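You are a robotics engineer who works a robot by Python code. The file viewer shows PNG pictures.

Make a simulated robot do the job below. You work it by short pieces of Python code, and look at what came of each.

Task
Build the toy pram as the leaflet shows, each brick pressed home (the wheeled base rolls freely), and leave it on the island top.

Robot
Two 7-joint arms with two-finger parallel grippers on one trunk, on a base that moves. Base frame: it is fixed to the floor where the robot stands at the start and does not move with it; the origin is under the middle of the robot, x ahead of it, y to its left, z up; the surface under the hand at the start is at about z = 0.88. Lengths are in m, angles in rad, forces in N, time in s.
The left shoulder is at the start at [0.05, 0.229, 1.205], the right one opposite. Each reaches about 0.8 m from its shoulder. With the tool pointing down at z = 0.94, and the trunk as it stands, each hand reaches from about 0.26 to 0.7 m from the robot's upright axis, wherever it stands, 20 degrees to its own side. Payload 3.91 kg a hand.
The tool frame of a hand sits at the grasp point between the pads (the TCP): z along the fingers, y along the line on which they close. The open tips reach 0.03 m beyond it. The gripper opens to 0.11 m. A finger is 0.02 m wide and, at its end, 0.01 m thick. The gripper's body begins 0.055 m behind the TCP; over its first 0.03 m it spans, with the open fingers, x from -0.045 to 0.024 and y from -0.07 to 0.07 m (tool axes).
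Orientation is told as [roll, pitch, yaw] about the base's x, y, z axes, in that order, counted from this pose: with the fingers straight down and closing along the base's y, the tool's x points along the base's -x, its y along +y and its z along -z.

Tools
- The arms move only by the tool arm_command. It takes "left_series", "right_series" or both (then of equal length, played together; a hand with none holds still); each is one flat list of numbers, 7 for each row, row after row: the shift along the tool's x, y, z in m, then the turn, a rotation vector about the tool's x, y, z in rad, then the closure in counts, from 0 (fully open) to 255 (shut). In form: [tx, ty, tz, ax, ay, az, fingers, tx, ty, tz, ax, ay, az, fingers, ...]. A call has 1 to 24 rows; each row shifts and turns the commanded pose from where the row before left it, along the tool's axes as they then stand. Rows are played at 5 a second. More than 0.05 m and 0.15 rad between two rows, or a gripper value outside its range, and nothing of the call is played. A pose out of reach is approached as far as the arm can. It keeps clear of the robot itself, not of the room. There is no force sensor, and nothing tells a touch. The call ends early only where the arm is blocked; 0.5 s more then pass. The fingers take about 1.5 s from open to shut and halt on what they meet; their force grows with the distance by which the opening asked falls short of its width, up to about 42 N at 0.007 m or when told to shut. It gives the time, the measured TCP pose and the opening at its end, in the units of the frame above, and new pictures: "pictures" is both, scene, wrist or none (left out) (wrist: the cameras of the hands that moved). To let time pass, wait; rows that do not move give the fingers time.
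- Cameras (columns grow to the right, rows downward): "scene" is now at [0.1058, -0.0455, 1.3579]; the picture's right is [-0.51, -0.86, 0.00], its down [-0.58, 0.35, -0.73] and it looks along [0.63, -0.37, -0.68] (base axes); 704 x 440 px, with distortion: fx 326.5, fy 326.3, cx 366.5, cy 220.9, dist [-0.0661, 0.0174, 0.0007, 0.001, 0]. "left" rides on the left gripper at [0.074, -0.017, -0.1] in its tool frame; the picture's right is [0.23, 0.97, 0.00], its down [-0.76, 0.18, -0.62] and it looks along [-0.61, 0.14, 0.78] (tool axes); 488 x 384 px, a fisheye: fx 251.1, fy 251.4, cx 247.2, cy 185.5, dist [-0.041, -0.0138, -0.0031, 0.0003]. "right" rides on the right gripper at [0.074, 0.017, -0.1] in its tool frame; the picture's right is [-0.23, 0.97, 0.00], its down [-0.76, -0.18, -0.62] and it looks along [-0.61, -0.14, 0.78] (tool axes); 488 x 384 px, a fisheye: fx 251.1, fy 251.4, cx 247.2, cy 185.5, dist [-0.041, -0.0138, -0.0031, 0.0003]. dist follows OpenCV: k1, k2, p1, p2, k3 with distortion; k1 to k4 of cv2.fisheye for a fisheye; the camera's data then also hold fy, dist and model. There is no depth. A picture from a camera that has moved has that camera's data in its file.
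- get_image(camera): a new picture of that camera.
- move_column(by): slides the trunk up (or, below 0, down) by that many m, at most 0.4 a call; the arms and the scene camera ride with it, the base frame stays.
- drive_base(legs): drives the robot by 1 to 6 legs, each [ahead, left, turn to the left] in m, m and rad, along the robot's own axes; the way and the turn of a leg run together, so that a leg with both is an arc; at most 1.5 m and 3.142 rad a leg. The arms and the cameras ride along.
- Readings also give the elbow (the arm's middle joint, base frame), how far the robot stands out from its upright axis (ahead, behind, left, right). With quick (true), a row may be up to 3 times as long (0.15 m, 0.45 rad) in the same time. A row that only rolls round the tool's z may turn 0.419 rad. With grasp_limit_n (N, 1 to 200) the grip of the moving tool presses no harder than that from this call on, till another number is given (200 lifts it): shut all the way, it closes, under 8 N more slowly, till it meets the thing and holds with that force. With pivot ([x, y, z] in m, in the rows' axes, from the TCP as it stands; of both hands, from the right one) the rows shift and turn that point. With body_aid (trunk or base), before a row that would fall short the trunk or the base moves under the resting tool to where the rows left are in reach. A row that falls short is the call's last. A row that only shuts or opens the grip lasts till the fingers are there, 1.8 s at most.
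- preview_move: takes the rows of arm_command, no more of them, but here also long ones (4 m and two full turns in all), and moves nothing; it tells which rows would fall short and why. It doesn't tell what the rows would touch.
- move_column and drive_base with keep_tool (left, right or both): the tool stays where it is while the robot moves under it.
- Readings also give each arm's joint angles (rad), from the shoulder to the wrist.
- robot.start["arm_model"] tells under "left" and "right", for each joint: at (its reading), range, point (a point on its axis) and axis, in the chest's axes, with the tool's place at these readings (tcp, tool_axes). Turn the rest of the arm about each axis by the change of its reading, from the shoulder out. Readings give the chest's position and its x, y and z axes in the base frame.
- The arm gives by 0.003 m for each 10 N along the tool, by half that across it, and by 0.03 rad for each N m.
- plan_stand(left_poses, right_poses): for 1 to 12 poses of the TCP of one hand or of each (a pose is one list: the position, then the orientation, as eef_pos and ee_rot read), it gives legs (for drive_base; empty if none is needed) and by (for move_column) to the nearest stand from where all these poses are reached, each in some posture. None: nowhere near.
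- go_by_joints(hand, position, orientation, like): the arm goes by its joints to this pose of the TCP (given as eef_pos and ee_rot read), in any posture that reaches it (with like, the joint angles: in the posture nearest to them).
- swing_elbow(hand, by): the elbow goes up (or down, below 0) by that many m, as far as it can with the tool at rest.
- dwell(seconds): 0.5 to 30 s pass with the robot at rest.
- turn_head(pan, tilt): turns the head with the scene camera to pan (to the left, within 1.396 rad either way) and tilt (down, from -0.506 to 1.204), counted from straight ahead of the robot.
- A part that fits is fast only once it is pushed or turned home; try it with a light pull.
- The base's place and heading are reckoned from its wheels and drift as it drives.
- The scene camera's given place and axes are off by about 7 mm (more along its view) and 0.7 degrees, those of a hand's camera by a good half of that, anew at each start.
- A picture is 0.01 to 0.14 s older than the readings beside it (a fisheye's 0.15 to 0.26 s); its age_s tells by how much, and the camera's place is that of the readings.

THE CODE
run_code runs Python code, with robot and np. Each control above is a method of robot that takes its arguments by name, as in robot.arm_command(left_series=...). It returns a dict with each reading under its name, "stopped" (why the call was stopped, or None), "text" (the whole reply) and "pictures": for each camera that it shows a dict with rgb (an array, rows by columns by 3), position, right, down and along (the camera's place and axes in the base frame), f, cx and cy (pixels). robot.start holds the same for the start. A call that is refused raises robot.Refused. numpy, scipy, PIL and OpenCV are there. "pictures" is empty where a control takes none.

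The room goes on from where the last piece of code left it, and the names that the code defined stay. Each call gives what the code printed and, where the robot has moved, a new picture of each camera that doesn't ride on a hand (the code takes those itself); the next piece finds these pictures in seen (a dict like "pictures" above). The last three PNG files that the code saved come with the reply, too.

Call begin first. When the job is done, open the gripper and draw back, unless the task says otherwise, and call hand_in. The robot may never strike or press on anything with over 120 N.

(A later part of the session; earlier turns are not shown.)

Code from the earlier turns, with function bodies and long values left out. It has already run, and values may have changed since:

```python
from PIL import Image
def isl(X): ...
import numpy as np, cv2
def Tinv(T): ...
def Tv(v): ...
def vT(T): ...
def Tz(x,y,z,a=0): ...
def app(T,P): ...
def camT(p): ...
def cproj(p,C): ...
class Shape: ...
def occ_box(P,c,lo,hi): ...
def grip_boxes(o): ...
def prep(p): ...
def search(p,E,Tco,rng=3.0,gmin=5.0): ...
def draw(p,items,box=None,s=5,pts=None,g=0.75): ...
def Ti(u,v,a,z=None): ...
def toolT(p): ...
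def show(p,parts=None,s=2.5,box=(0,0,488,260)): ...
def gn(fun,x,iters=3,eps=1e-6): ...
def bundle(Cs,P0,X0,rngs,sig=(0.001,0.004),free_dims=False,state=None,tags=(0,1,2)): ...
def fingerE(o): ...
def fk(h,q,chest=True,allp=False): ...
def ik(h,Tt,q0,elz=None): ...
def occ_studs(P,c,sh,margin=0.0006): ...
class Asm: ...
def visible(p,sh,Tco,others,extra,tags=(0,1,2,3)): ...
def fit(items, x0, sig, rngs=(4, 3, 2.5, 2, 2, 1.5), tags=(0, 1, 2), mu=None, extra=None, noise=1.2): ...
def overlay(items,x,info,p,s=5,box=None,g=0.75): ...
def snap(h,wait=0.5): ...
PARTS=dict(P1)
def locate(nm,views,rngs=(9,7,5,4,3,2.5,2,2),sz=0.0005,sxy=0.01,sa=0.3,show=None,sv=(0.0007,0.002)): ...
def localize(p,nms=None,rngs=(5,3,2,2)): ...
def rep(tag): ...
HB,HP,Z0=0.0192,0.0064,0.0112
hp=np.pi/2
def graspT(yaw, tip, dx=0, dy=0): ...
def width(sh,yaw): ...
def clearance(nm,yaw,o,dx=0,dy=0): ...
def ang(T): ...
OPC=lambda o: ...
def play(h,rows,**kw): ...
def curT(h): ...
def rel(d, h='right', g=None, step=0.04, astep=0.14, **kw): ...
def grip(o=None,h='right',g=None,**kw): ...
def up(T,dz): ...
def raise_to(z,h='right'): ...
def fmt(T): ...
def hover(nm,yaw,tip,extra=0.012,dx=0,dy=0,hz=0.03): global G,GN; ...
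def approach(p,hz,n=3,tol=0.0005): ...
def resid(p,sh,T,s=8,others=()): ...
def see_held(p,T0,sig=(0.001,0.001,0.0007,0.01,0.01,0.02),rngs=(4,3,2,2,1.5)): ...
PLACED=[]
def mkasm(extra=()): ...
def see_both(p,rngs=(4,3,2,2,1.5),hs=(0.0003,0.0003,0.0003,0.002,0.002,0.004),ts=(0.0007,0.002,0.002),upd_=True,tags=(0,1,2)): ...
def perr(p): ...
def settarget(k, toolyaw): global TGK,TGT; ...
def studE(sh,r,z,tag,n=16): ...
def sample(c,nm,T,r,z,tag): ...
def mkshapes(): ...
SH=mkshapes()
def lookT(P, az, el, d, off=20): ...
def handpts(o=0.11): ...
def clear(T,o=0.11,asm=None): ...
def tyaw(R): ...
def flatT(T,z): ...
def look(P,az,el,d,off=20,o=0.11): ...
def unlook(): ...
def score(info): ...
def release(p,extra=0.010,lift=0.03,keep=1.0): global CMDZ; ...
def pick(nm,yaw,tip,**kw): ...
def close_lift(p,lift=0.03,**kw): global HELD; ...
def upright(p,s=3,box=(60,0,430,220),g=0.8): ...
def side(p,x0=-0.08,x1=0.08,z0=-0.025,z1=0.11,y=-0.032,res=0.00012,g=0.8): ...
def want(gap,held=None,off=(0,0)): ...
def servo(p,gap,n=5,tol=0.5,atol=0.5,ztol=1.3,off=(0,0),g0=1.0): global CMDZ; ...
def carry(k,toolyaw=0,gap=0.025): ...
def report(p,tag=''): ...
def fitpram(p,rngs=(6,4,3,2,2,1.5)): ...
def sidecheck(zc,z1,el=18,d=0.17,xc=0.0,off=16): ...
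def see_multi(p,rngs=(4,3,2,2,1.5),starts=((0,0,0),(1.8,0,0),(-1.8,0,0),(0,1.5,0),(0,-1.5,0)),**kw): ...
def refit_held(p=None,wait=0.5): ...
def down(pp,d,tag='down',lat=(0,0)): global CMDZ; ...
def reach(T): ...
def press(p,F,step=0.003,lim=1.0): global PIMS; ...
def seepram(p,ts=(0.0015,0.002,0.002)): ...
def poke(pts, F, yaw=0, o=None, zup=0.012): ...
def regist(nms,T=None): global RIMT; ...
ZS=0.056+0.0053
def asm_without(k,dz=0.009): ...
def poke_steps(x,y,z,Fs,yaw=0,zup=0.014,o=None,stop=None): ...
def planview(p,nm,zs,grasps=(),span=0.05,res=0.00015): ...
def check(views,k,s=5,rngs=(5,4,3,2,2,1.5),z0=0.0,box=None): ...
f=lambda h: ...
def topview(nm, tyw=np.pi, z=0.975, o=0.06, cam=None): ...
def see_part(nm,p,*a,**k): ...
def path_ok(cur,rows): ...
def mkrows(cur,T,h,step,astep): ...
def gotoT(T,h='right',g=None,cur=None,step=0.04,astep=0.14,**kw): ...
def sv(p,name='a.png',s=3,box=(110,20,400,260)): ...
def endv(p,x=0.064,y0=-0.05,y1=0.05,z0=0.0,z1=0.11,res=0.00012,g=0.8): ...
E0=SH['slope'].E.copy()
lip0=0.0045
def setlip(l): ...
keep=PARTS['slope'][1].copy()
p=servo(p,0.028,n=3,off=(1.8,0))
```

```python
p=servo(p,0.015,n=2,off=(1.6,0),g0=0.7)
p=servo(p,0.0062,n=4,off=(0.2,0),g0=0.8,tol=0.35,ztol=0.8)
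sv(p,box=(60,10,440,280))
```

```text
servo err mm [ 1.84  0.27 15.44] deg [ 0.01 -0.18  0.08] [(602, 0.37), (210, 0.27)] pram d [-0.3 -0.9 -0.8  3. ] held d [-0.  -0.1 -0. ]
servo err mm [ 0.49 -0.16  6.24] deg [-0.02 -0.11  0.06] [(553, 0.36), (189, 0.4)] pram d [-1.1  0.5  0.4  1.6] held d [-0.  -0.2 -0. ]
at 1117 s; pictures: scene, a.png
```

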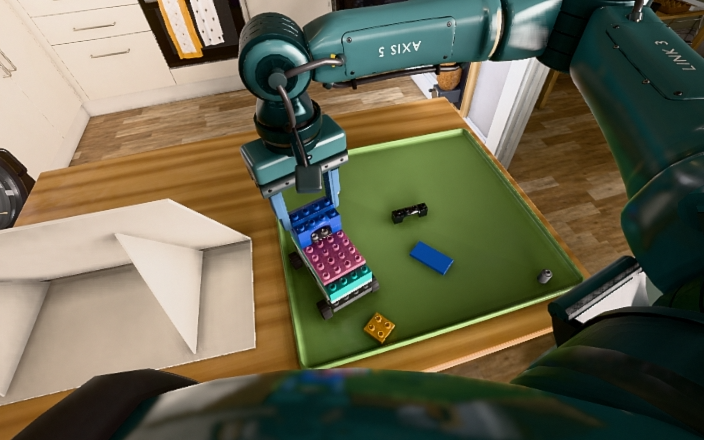

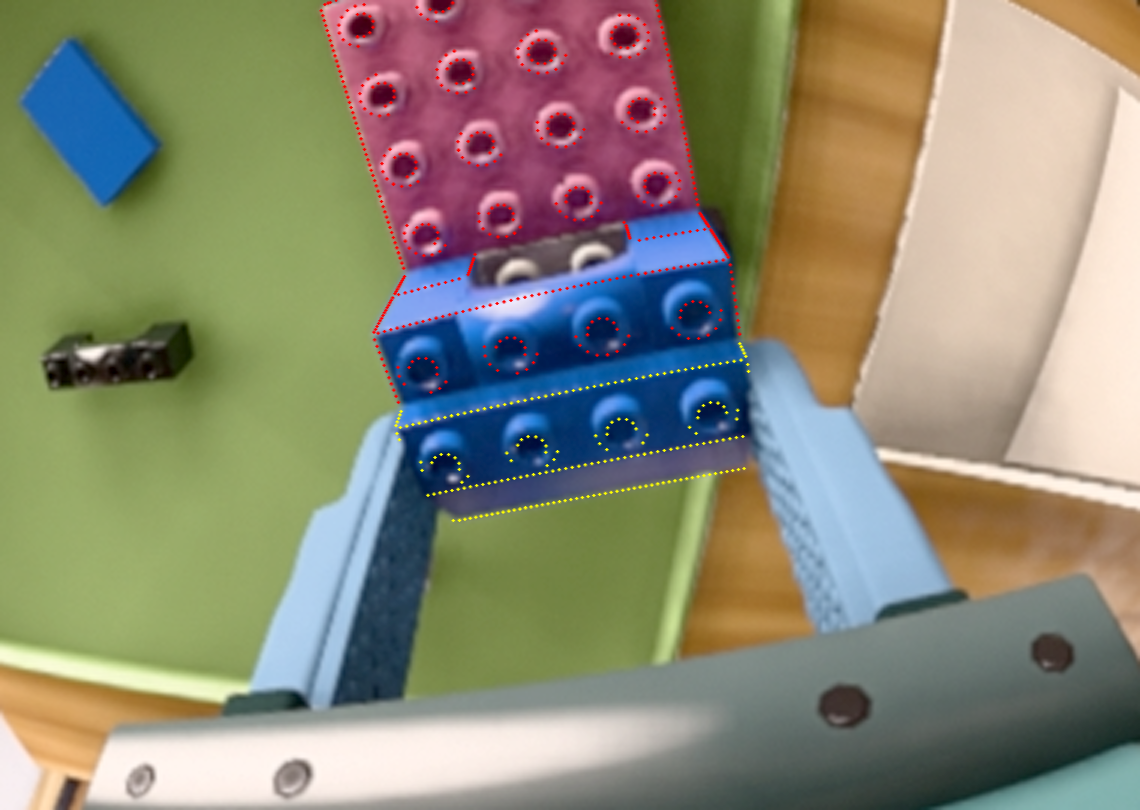

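```python
p=down(p,0.0027,lat=(0.0002,0)); p=down(p,0.002)
sv(p,box=(60,10,440,280))
```

```text
down cmd 3.5 F~1 z 1016.7 err [ 0.34 -0.06  3.77] [ 0.06  0.08 -0.18] [(552, 0.34), (189, 0.41)] held [-0.4  0.3 35.2]
down cmd 1.5 F~5 z 1016.3 err [ 0.29 -0.06  3.04] [ 0.05 -0.01 -0.11] [(553, 0.37), (188, 0.42)] held [-0.4  0.3 35.3]
at 1119 s; pictures: scene, a.png
```

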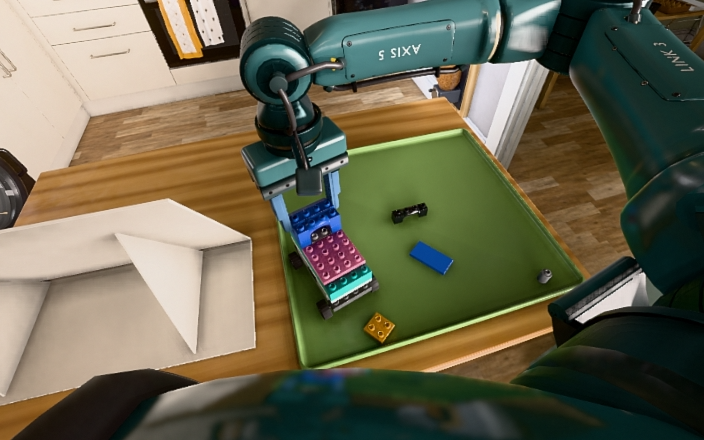

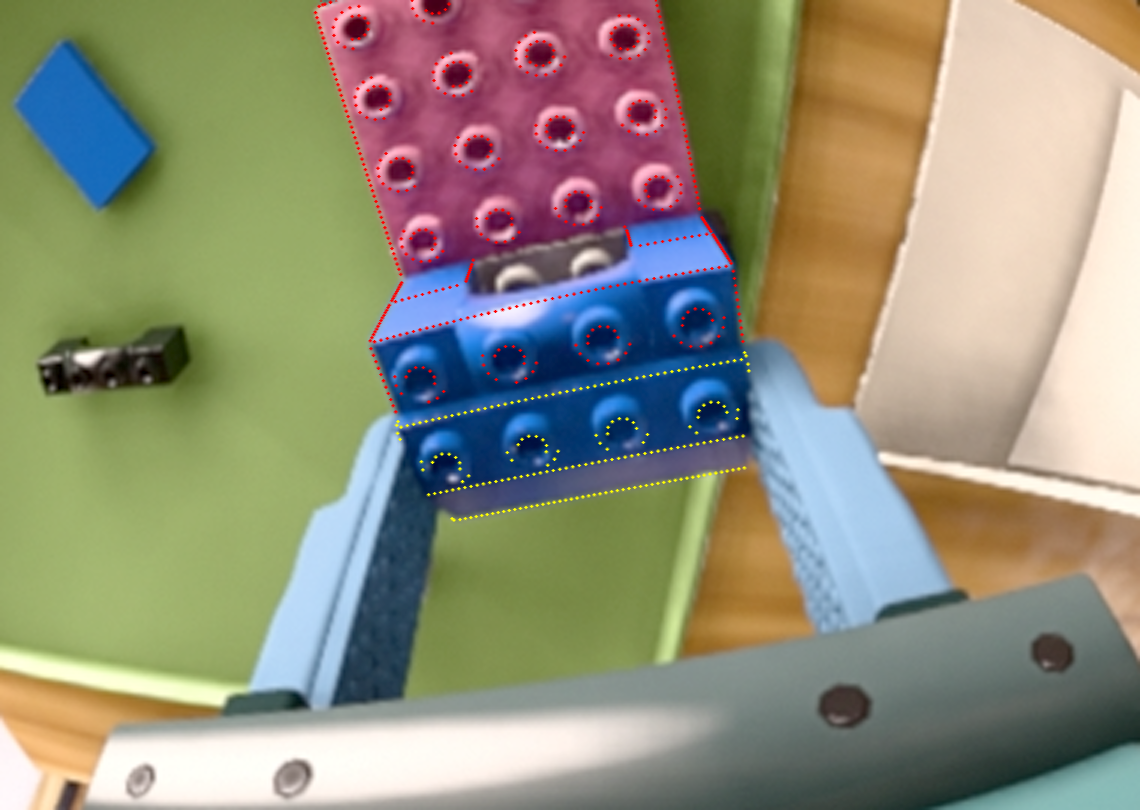

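```python
for i in range(5):
    p=down(p,0.0025); e=perr(p)
    if np.abs(e[:2]).max()>1.0 or np.abs(e[3:]).max()>1.6 or p['bad']: print('off line'); break
sv(p,box=(60,10,440,280))
```

```text
down cmd -1.0 F~10 z 1017.4 err [0.27 0.05 1.99] [ 0.05 -0.04 -0.06] [(550, 0.31), (190, 0.39)] held [-0.4  0.3 35.2]
down cmd -3.5 F~18 z 1015.9 err [ 0.19 -0.08  1.97] [-0.1  -0.35 -0.01] [(547, 0.29), (191, 0.48)] held [-0.3  0.2 35.2]
down cmd -6.0 F~23 z 1013.9 err [ 0.13 -0.09  0.98] [-0.06 -0.34 -0.07] [(546, 0.31), (189, 0.41)] held [-0.2  0.2 35.2]
down cmd -8.5 F~30 z 1013.9 err [ 0.09 -0.06  0.44] [ 0.02 -0.45 -0.13] [(587, 0.34), (187, 0.43)] held [-0.2  0.2 35.2]
down cmd -11.0 F~38 z 1013.9 err [ 0.1  -0.06  0.35] [-0.03 -0.55 -0.22] [(581, 0.32), (185, 0.43)] held [-0.2  0.2 35.2]
at 1125 s; pictures: scene, a.png
```

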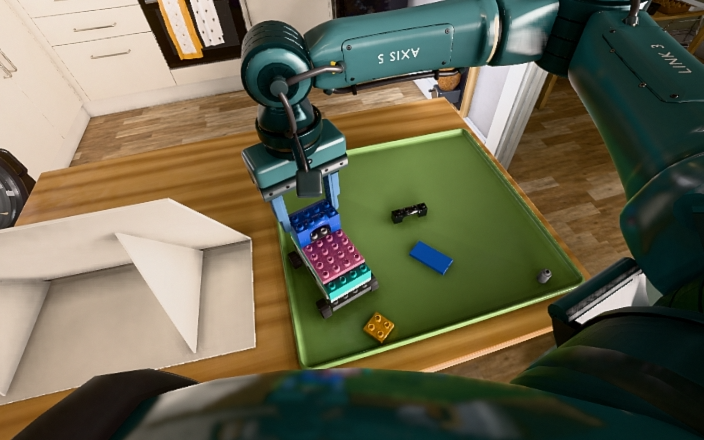

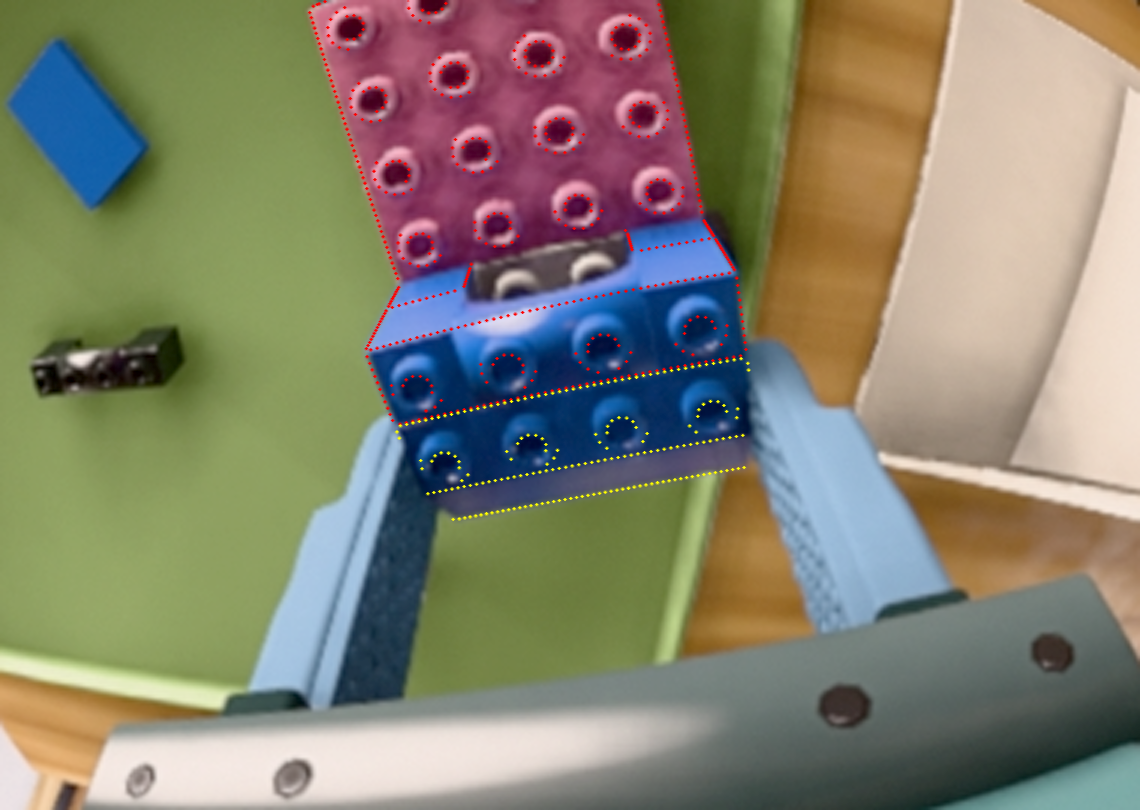

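```python
release(p,extra=0.010,lift=0.035)
PLACED.append('slope'); ASM=mkasm(); ZT=1.07
v1=sidecheck(0.07,0.11,xc=0.025)
v2=look([0.064,0.0,0.075],335,25,0.17,16)
if v2 is not None:
    fitpram(v2); unlook()
    Image.fromarray(endv(v2,z1=0.11)).save('a.png')
    for k in ('barch','slope'): x,ims=check([v1,v2],k)
```

```text
look 270 18 (32, 86, 137) [1.506, 1.25, -1.731, 1.939, -0.691, 0.955, 1.759] elbow z 1.2007
pram [0.6086 0.1535 0.9026] 16.5 moved [-0.3  2.3 -4.9] [(925, 0.28)]
look 335 25 (28, 107, 37) [1.559, 0.433, -1.705, 1.112, -0.775, 1.878, 1.101] elbow z 1.2042
pram [0.6076 0.1523 0.9026] 17.0 moved [-1.3 -0.8  9. ] [(1047, 0.38)]
barch off mm [-0.91 -0.33 -0.19] deg [-0.39  0.84 -0.45] sd [0.36 0.32 0.21] [0.47 1.11 0.65] [(912, 0.28), (108, 0.58), (1019, 0.36), (59, 0.35)]
slope off mm [-0.22  0.19  0.36] deg [ 0.02 -0.08 -0.48] sd [0.31 0.23 0.15] [0.26 0.67 0.47] [(910, 0.31), (116, 0.29), (911, 0.39), (200, 0.28)]
at 1151 s; pictures: scene, side.png, a.png
```

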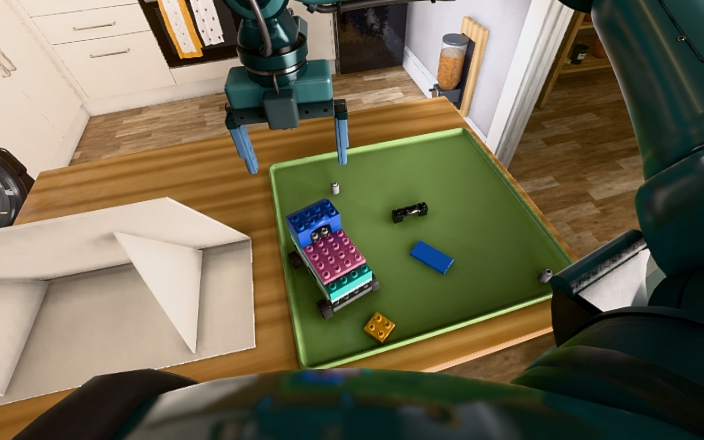

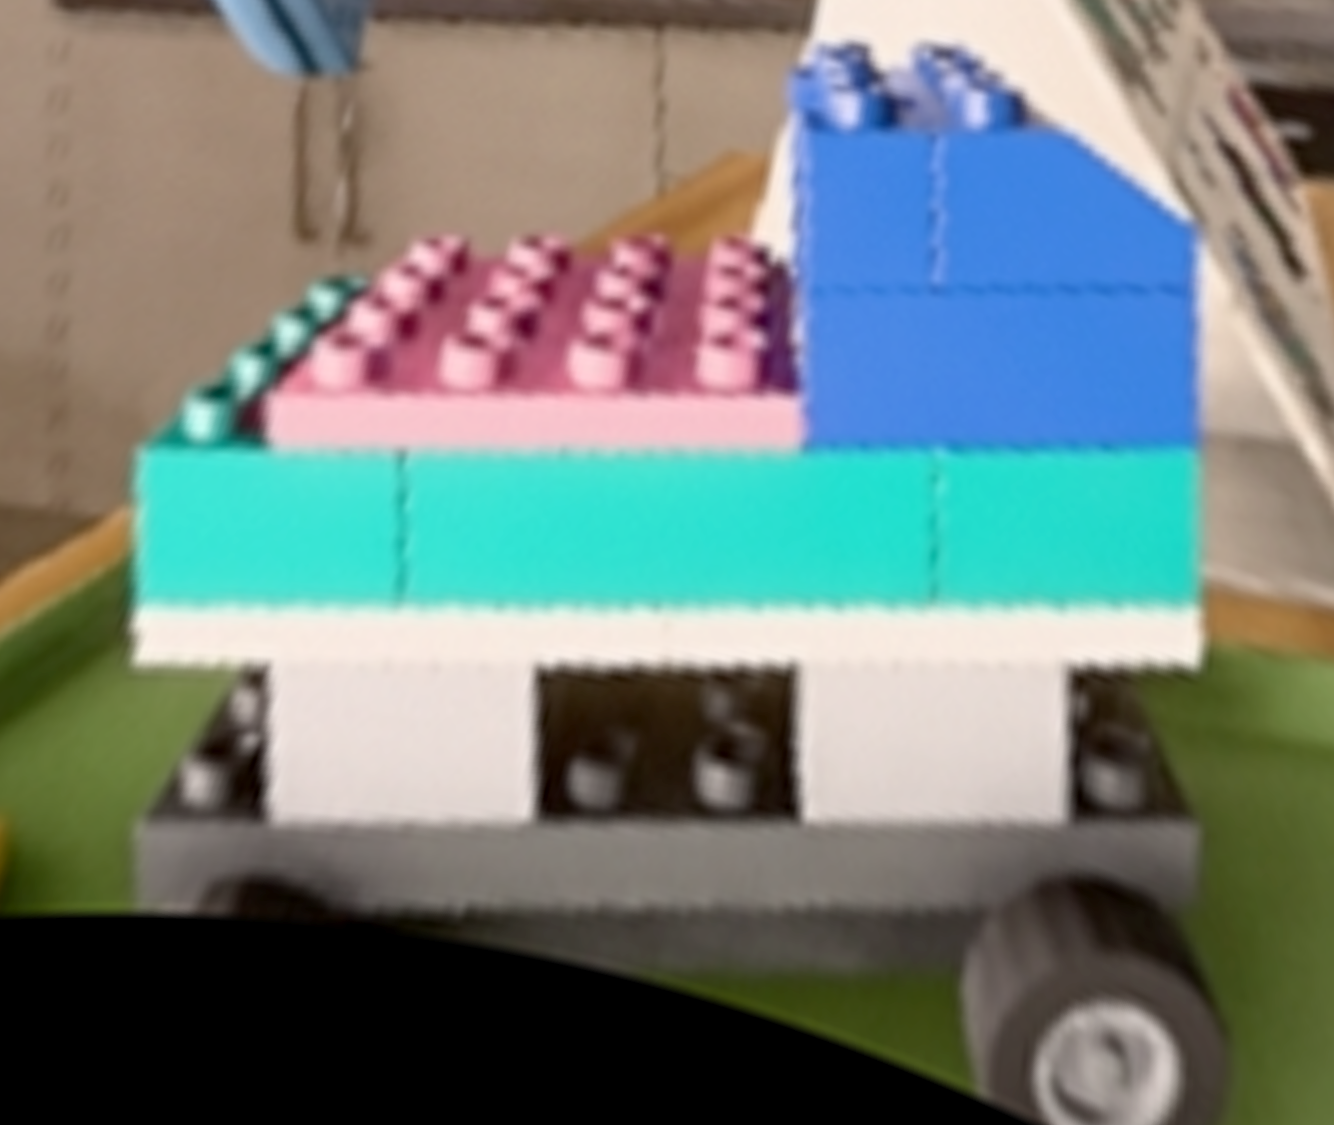

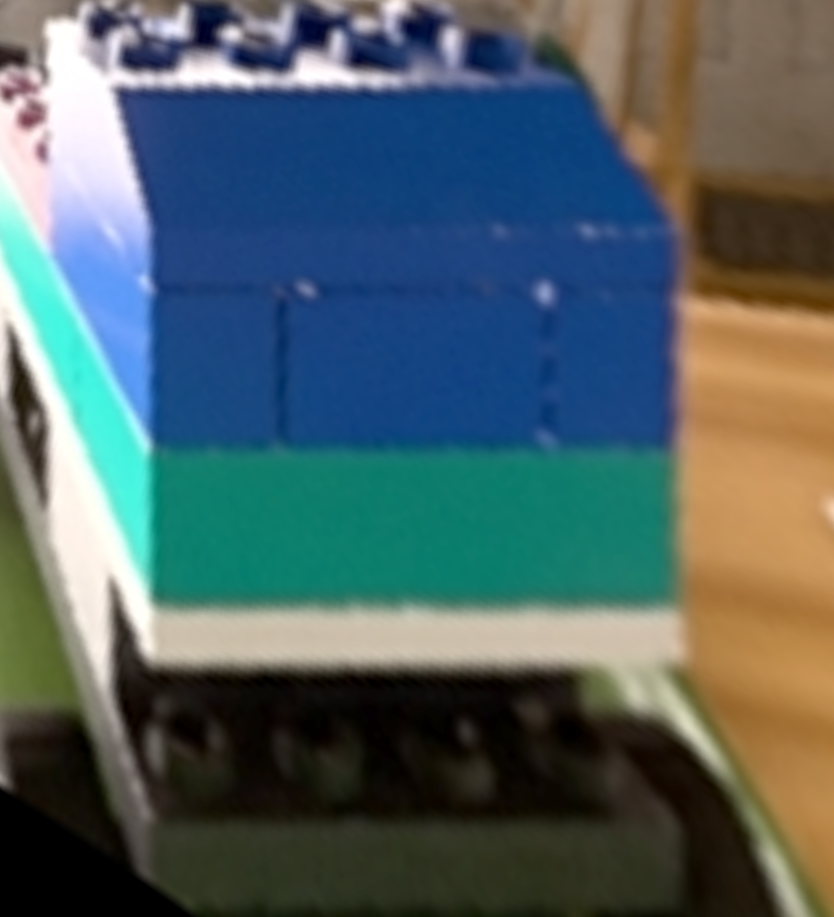

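```python
p=poke([(0.0405,0,ZS+2*HB),(0.0235,0,ZS+2*HB)],36,yaw=0)
print(clearance('tile',-hp,0.08),reach(PARTS['tile'][1]@graspT(-hp,0.0007)),clear(PARTS['tile'][1]@graspT(-hp,0.0007),0.08))
print(clearance('tile',hp,0.08),reach(PARTS['tile'][1]@graspT(hp,0.0007)),clear(PARTS['tile'][1]@graspT(hp,0.0007),0.08))
```

```text
poke (0.0405, 0, 0.0997) tip off [-0.5 -0.2  4. ] [(716, 0.3)]
   pressed, tip [-0.5 -0.1  1.3] [(705, 0.29)]
poke (0.0235, 0, 0.0997) tip off [-0.5 -0.6  3.2] [(699, 0.31)]
   pressed, tip [-0.3 -0.6  0.1] [(688, 0.29)]
(np.float64(39.4), 'black') (array([ 1.23,  1.28, -1.62,  2.3 , -1.9 ,  1.36, -0.95]), np.float64(0.0)) (32, -23, 180)
(np.float64(39.4), 'black') (array([ 1.23,  1.28, -1.62,  2.3 , -1.9 ,  1.36,  2.19]), np.float64(0.0)) (52, -23, 210)
at 1170 s; pictures: scene
```

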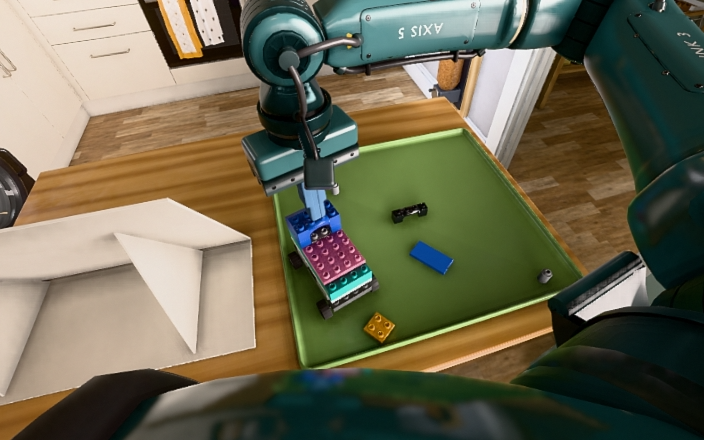

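```python
for el,d,off in [(8,0.09,10),(5,0.09,12),(5,0.075,12),(3,0.075,12),(8,0.075,8),(10,0.11,10)]:
    T=lookT([0.04,-0.032,0.080],270,el,d,off); print(el,d,off,clear(T,0.11),reach(T),isl(T[:3,3]))
```

```text
8 0.09 10 (35, 56, 68) (array([ 0.72,  1.  , -0.88,  1.89, -0.84,  1.  ,  1.87]), np.float64(0.0)) [[0.6493 0.1604 1.037 ]]
5 0.09 12 (34, 52, 70) (array([ 0.69,  0.99, -0.86,  1.88, -0.83,  1.01,  1.85]), np.float64(0.0)) [[0.6497 0.1592 1.0343]]
5 0.075 12 (30, 50, 55) (array([ 0.69,  0.96, -0.85,  1.9 , -0.88,  0.98,  1.89]), np.float64(0.0)) [[0.6454 0.1735 1.033 ]]
3 0.075 12 (30, 48, 57) (array([ 0.65,  0.94, -0.81,  1.89, -0.86,  1.  ,  1.86]), np.float64(0.0)) [[0.6459 0.1718 1.0344]]
8 0.075 8 (34, 54, 56) (array([ 0.68,  0.95, -0.83,  1.9 , -0.87,  0.99,  1.89]), np.float64(0.0)) [[0.6455 0.1732 1.0389]]
10 0.11 10 (36, 63, 85) (array([ 0.78,  1.06, -0.93,  1.88, -0.8 ,  1.02,  1.84]), np.float64(0.0)) [[0.6544 0.1434 1.0394]]
at 1170 s; pictures: none, as the robot has not moved
```

```python
v3=look([0.04,-0.032,0.080],270,5,0.085,13)
if v3 is not None:
    fitpram(v3); unlook()
    Image.fromarray(side(v3,x0=0.0,x1=0.075,z0=0.045,z1=0.105,res=0.00006)).save('a.png')
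    Image.fromarray(v3['rgb']).resize((976,768),Image.BICUBIC).save('b.png')
    for k in ('barch','slope'): x,ims=check([v3,v1,v2],k)
```

```text
look 270 5 (33, 51, 64) [1.229, 1.098, -1.531, 1.895, -0.476, 0.822, 1.593] elbow z 1.1538
pram [0.6083 0.1534 0.9026] 16.5 moved [-1.4  1.2 -4. ] [(278, 0.33)]
barch off mm [-0.41 -0.78 -0.23] deg [-0.19  0.36  0.62] sd [0.26 0.37 0.18] [0.37 0.79 0.41] [(256, 0.22), (36, 0.27), (898, 0.28), (95, 0.74), (1015, 0.36), (65, 0.48)]
slope off mm [-0.24  0.05  0.2 ] deg [0.1  0.54 0.08] sd [0.24 0.2  0.13] [0.24 0.47 0.44] [(263, 0.2), (56, 0.35), (904, 0.32), (115, 0.36), (887, 0.36), (200, 0.36)]
at 1185 s; pictures: scene, a.png, b.png
```

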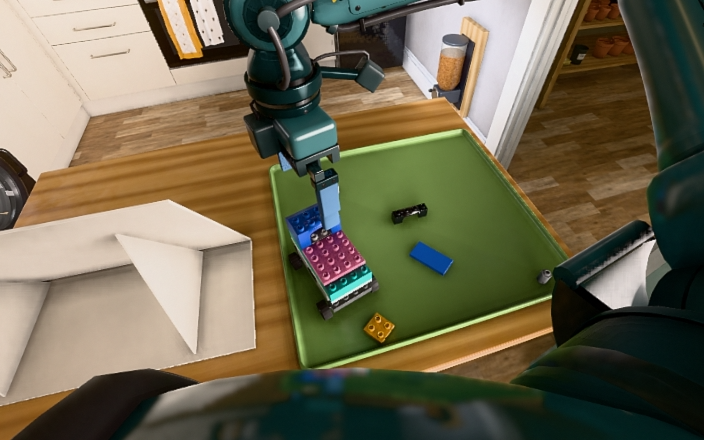

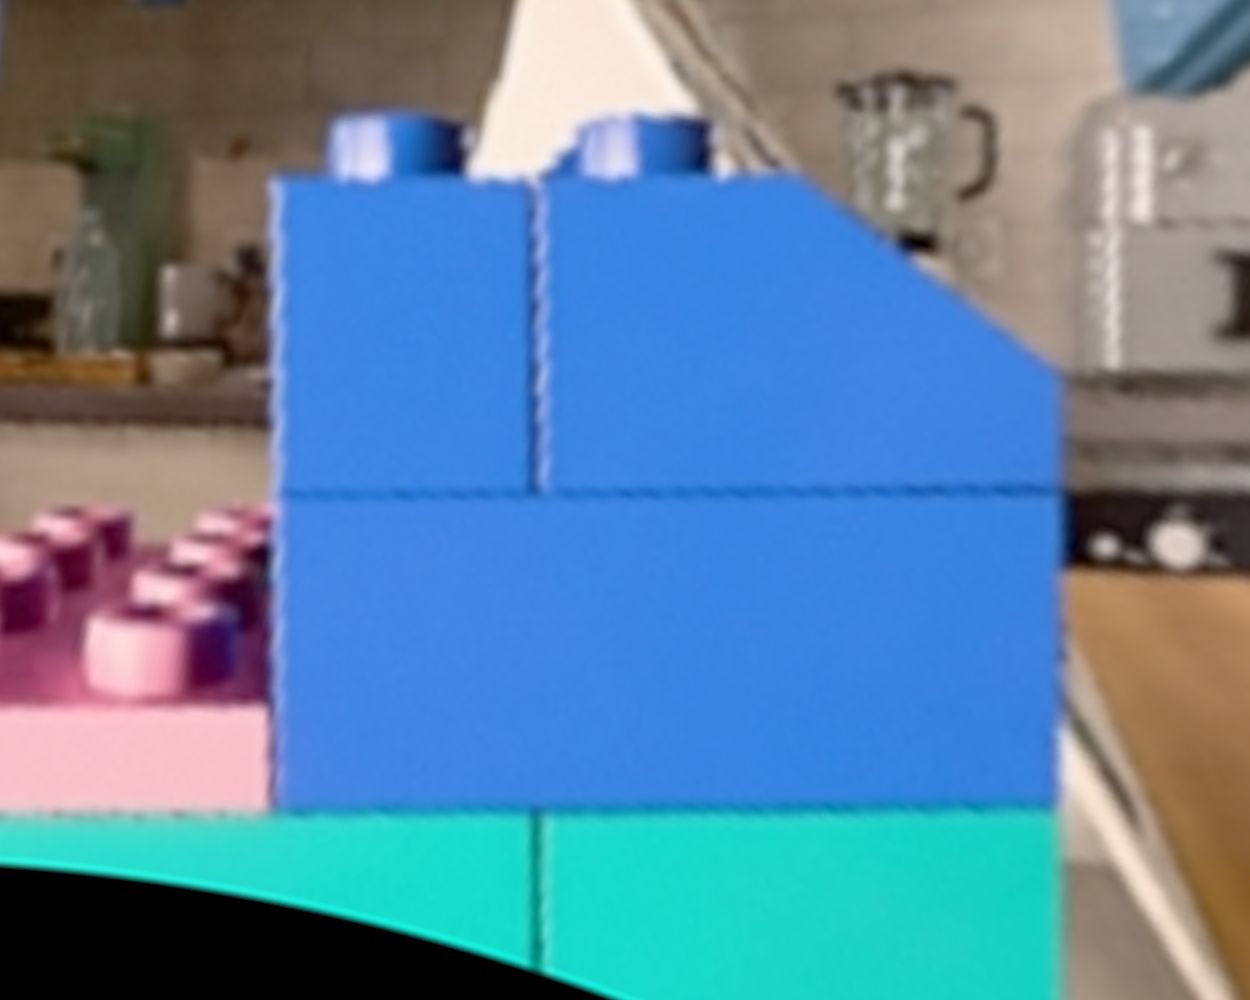

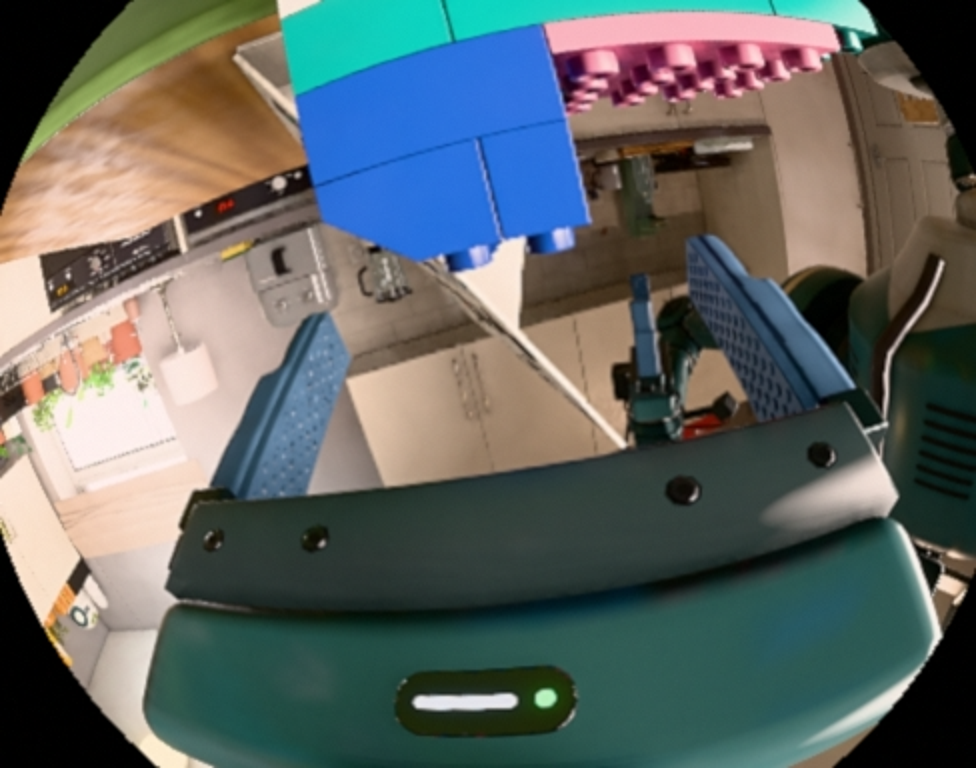

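```python
p=pick('tile',-hp,0.0008,extra=0.014,hz=0.03)
sv(p,box=(60,10,440,280))
```

```text
part shift [ 1.4838  0.2038 -3.3347  0.2047 -0.0445  0.007 ] [(205, 0.14)] open 0.0777 to grasp mm [ 2.66  1.01 26.98]  deg [0.12 0.09 0.48] q [1.566, 1.283, -1.897, 2.327, -1.805, 1.332, -0.951]
 left mm [-0.22  0.24  0.88]  deg [0.11 0.   0.01] [(206, 0.14)]
 left mm [ 0.18 -0.13  0.45]  deg [0.1  0.01 0.03] [(205, 0.13)]
at 1195 s; pictures: scene, a.png
```

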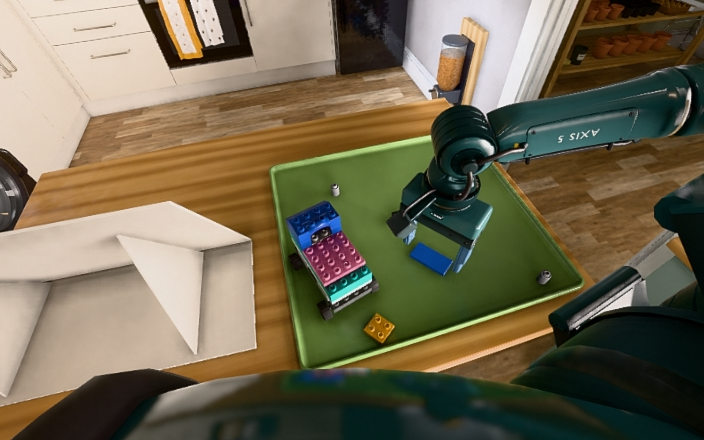

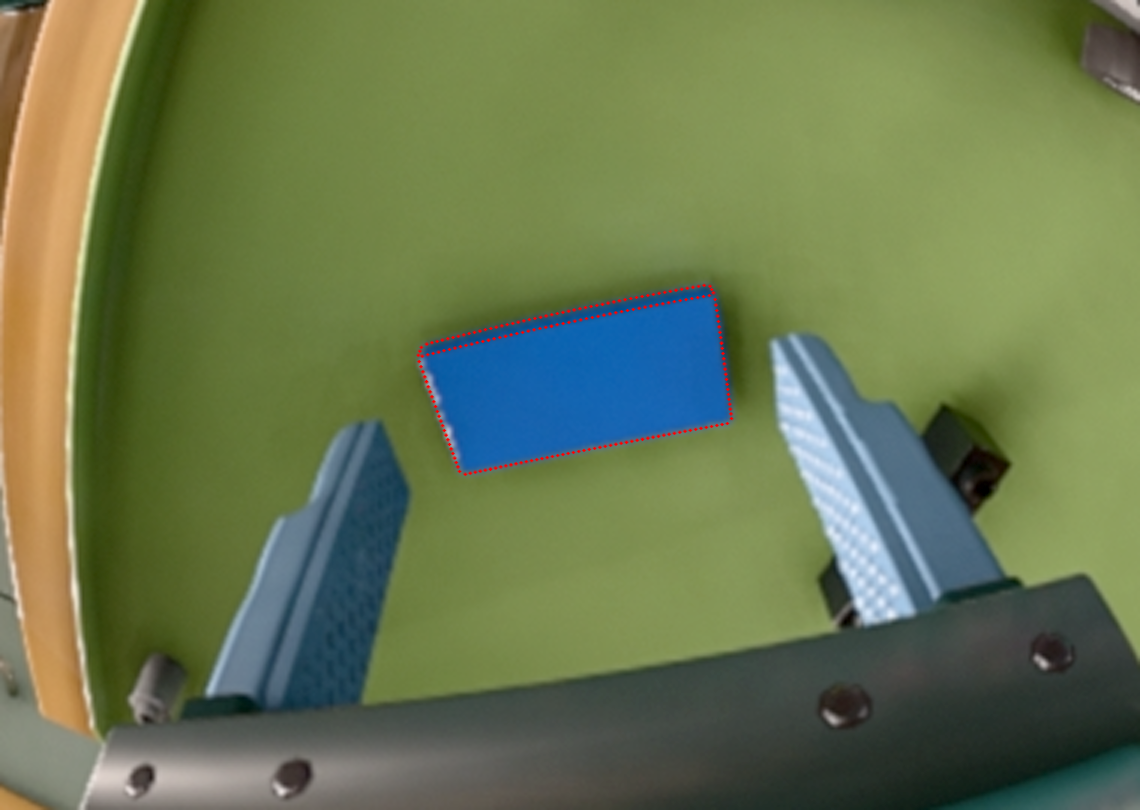

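```python
p=approach(p,0.004,n=1,tol=0.0008)
p=approach(p,0.0,n=2,tol=0.0007)
p=close_lift(p,0.03)
sv(p,box=(60,10,440,280))
```

```text
left mm [ 0.91 -0.36  1.64]  deg [ 0.11 -0.06  0.08] [(206, 0.16)]
 left mm [-0.42  0.17  0.93]  deg [-0.1   0.32 -0.39] [(204, 0.15)]
 left mm [0.15 0.05 0.77]  deg [-0.02 -0.04  0.03] [(207, 0.16)]
opening 0.0627
held: shift [-0.08 -0.16 -0.16  0.84 -0.02 -0.86] [(146, 0.16)] 
 vs nominal mm [-0.04 -0.09  0.93]  deg [-0.02  0.01  0.05] open 0.0627
at 1200 s; pictures: scene, a.png
```

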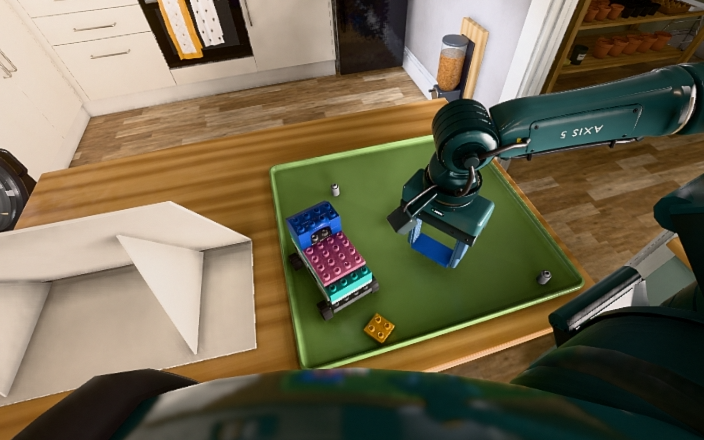

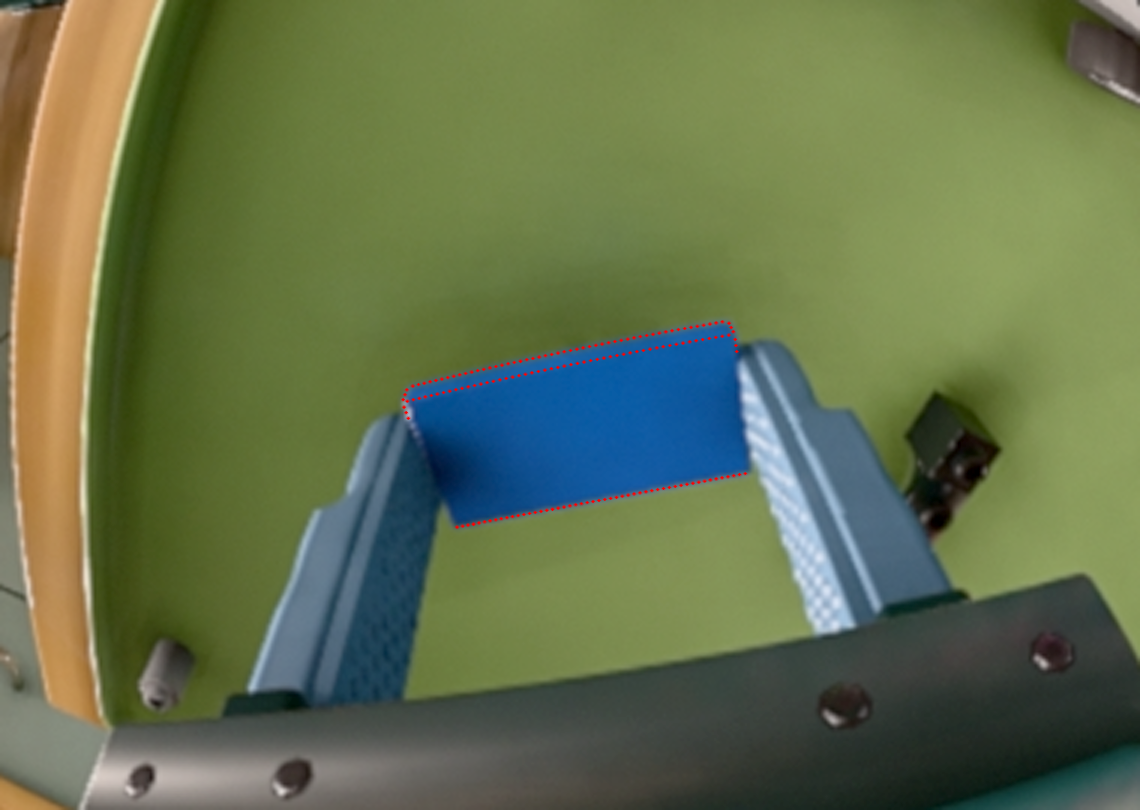

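```python
p=carry('tile',0,0.022)
p=servo(p,0.012,n=3,off=(0.2,0))
p=servo(p,0.0062,n=4,off=(0.2,0),g0=0.7,tol=0.3,ztol=0.8)
sv(p,box=(60,10,440,280))
```

```text
yaw off wish 0.0
refit held [ 0.23 -0.35 -0.55  0.87 -0.04 -0.28] [(164, 0.28)] mm [-0.41  0.13  1.48]  deg [-0.02  0.05  0.07] 0.0627
carry err mm [ 0.87  3.47 19.09] deg [ 0.15  0.04 -0.27] [(693, 0.24), (164, 0.29)] pram d [-0.9 -1.2  6.   0.8] held d [-0. -0. -0.]
[1.682, 0.649, -1.59, 2.007, -1.47, 1.576, -1.873]
servo err mm [ 0.26  0.07 12.92] deg [ 0.17  0.03 -0.26] [(672, 0.26), (164, 0.31)] pram d [ 0.5  0.1 -0.4  1.8] held d [-0.  -0.1 -0. ]
servo err mm [-0.75 -0.88  5.98] deg [-0.31  0.35  0.31] [(656, 0.28), (164, 0.27)] pram d [ 0.2 -1.7 -1.2  1.7] held d [-0.  -0.1 -0. ]
servo err mm [-0.11  0.08  4.99] deg [-0.22 -0.33 -0.24] [(640, 0.26), (164, 0.3)] pram d [0.2 1.  0.9 2.2] held d [-0.  -0.1 -0. ]
servo err mm [-0.25 -0.06  5.79] deg [ 0.17  0.05 -0.25] [(656, 0.27), (164, 0.32)] pram d [1.  1.1 1.2 1.8] held d [-0.  -0.1 -0. ]
servo err mm [ 0.17 -0.16  5.64] deg [0.09 0.08 0.2 ] [(644, 0.24), (164, 0.31)] pram d [-1.7 -0.9 -0.3  1.7] held d [ 0.  -0.1 -0. ]
at 1211 s; pictures: scene, a.png
```

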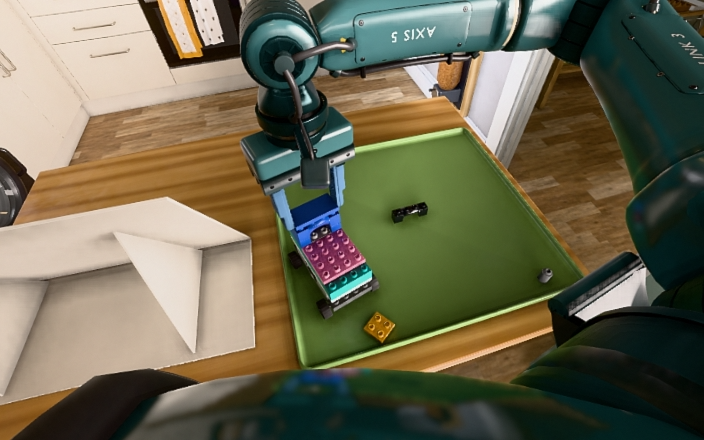

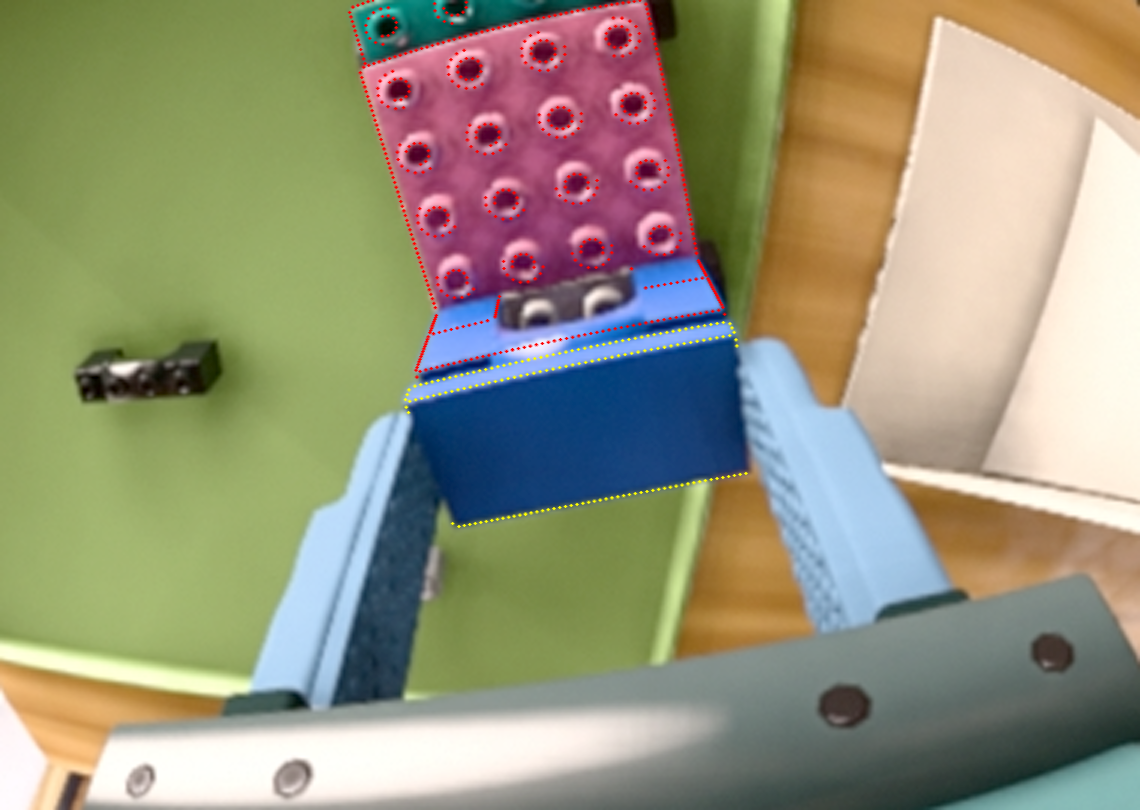

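```python
p=down(p,0.0025); p=down(p,0.002)
sv(p,box=(60,10,440,280))
```

```text
down cmd 3.1 F~1 z 1034.7 err [0.87 0.71 3.51] [0.08 0.12 0.22] [(643, 0.26), (164, 0.3)] held [-0.5  0.1 32.4]
down cmd 1.1 F~5 z 1033.9 err [1.01 0.67 2.69] [0.05 0.13 0.25] [(645, 0.26), (164, 0.28)] held [-0.5  0.1 32.4]
at 1213 s; pictures: scene, a.png
```

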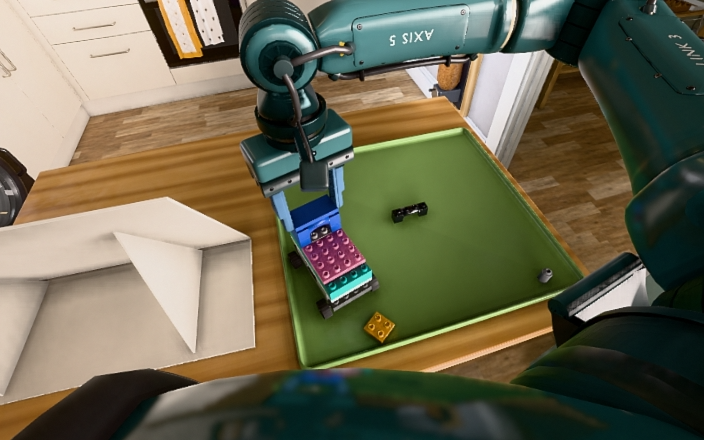

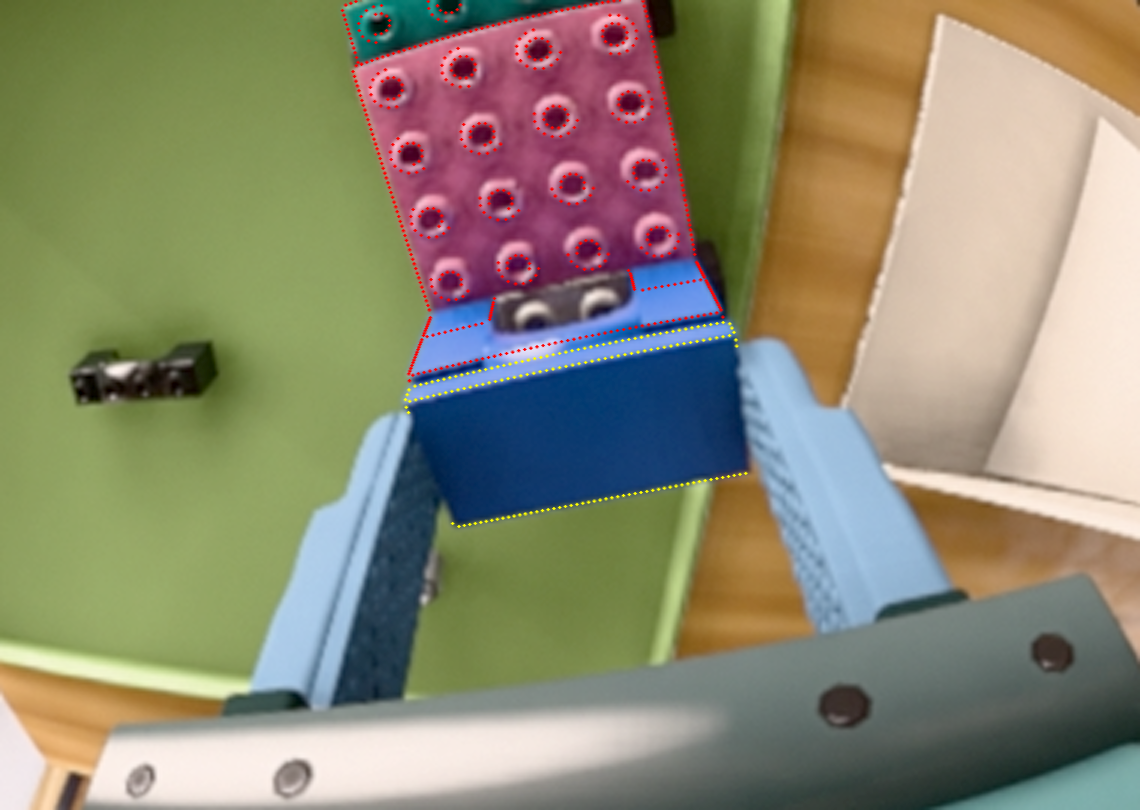

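```python
def creep(p,zend,off=(0,0),dz=0.0008,g=0.6,n=10,tol=0.45):
    # come down in small steps, correcting sideways at each
    global CMDZ
    for i in range(n):
        e=perr(p); ok=np.abs(e[:2]-off).max()<tol
        if e[2]<zend and ok: break
        d=vT(Tinv(p['toolf'])@want(e[2]/1000,p['held'],off)); d[:2]*=g; d[3:]*=0.0 if np.abs(e[3:]).max()<0.45 else 0.5
        d[2]=dz if (e[2]>zend+0.6 or ok) else 0.0
        rel(d,step=0.004); p=snap('right'); see_multi(p,ts=(0.0015,0.002,0.002)); report(p,'creep')
    CMDZ=perr(p)[2]; return p
rel([0,0,-0.0055],step=0.003); p=snap('right'); see_multi(p,ts=(0.0015,0.002,0.002)); report(p,'up')
p=creep(p,4.2,off=(0.3,0.05),tol=0.35)
sv(p,box=(60,10,440,280))
```

```text
up err mm [0.85 0.67 7.14] deg [ 0.21 -0.02  0.25] [(653, 0.27), (158, 0.32)] pram d [1.3 1.7 0.5 2. ] held d [ 0.  -0.1 -0. ]
creep err mm [ 0.28 -0.12  7.39] deg [-0.    0.04  0.3 ] [(652, 0.27), (164, 0.32)] pram d [-0.3 -1.4 -1.6  1.5] held d [-0.  -0.1 -0. ]
creep err mm [ 0.31 -0.08  6.44] deg [0.01 0.03 0.21] [(651, 0.27), (164, 0.33)] pram d [-0.  -0.1  1.4  2.5] held d [-0.  -0.1 -0. ]
creep err mm [ 0.27 -0.16  4.89] deg [ 0.14 -0.02  0.25] [(643, 0.26), (164, 0.3)] pram d [-0.2  1.  -0.3  2.8] held d [-0.  -0.1 -0. ]
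creep err mm [ 0.27 -0.22  5.24] deg [ 0.13 -0.03  0.25] [(644, 0.27), (164, 0.29)] pram d [-0.   0.   0.   2.5] held d [-0. -0. -0.]
creep err mm [0.94 0.66 4.01] deg [0.14 0.03 0.26] [(647, 0.26), (164, 0.31)] pram d [ 0.4 -1.2  0.2  0.9] held d [-0.  -0.1 -0. ]
creep err mm [0.01 1.23 4.09] deg [0.15 0.   0.24] [(646, 0.26), (164, 0.28)] pram d [-0.1  0.9  1.1  1.8] held d [-0.  -0.1 -0. ]
creep err mm [ 0.3  -0.21  4.69] deg [ 0.05 -0.01  0.21] [(648, 0.27), (164, 0.29)] pram d [ 0.1 -1.  -0.3  2.3] held d [-0.  -0.1 -0. ]
creep err mm [ 0.44 -0.19  2.68] deg [0.14 0.14 0.22] [(642, 0.24), (163, 0.26)] pram d [-0.1  1.2 -1.2  1.2] held d [-0.  -0.1 -0. ]
at 1222 s; pictures: scene, a.png
```

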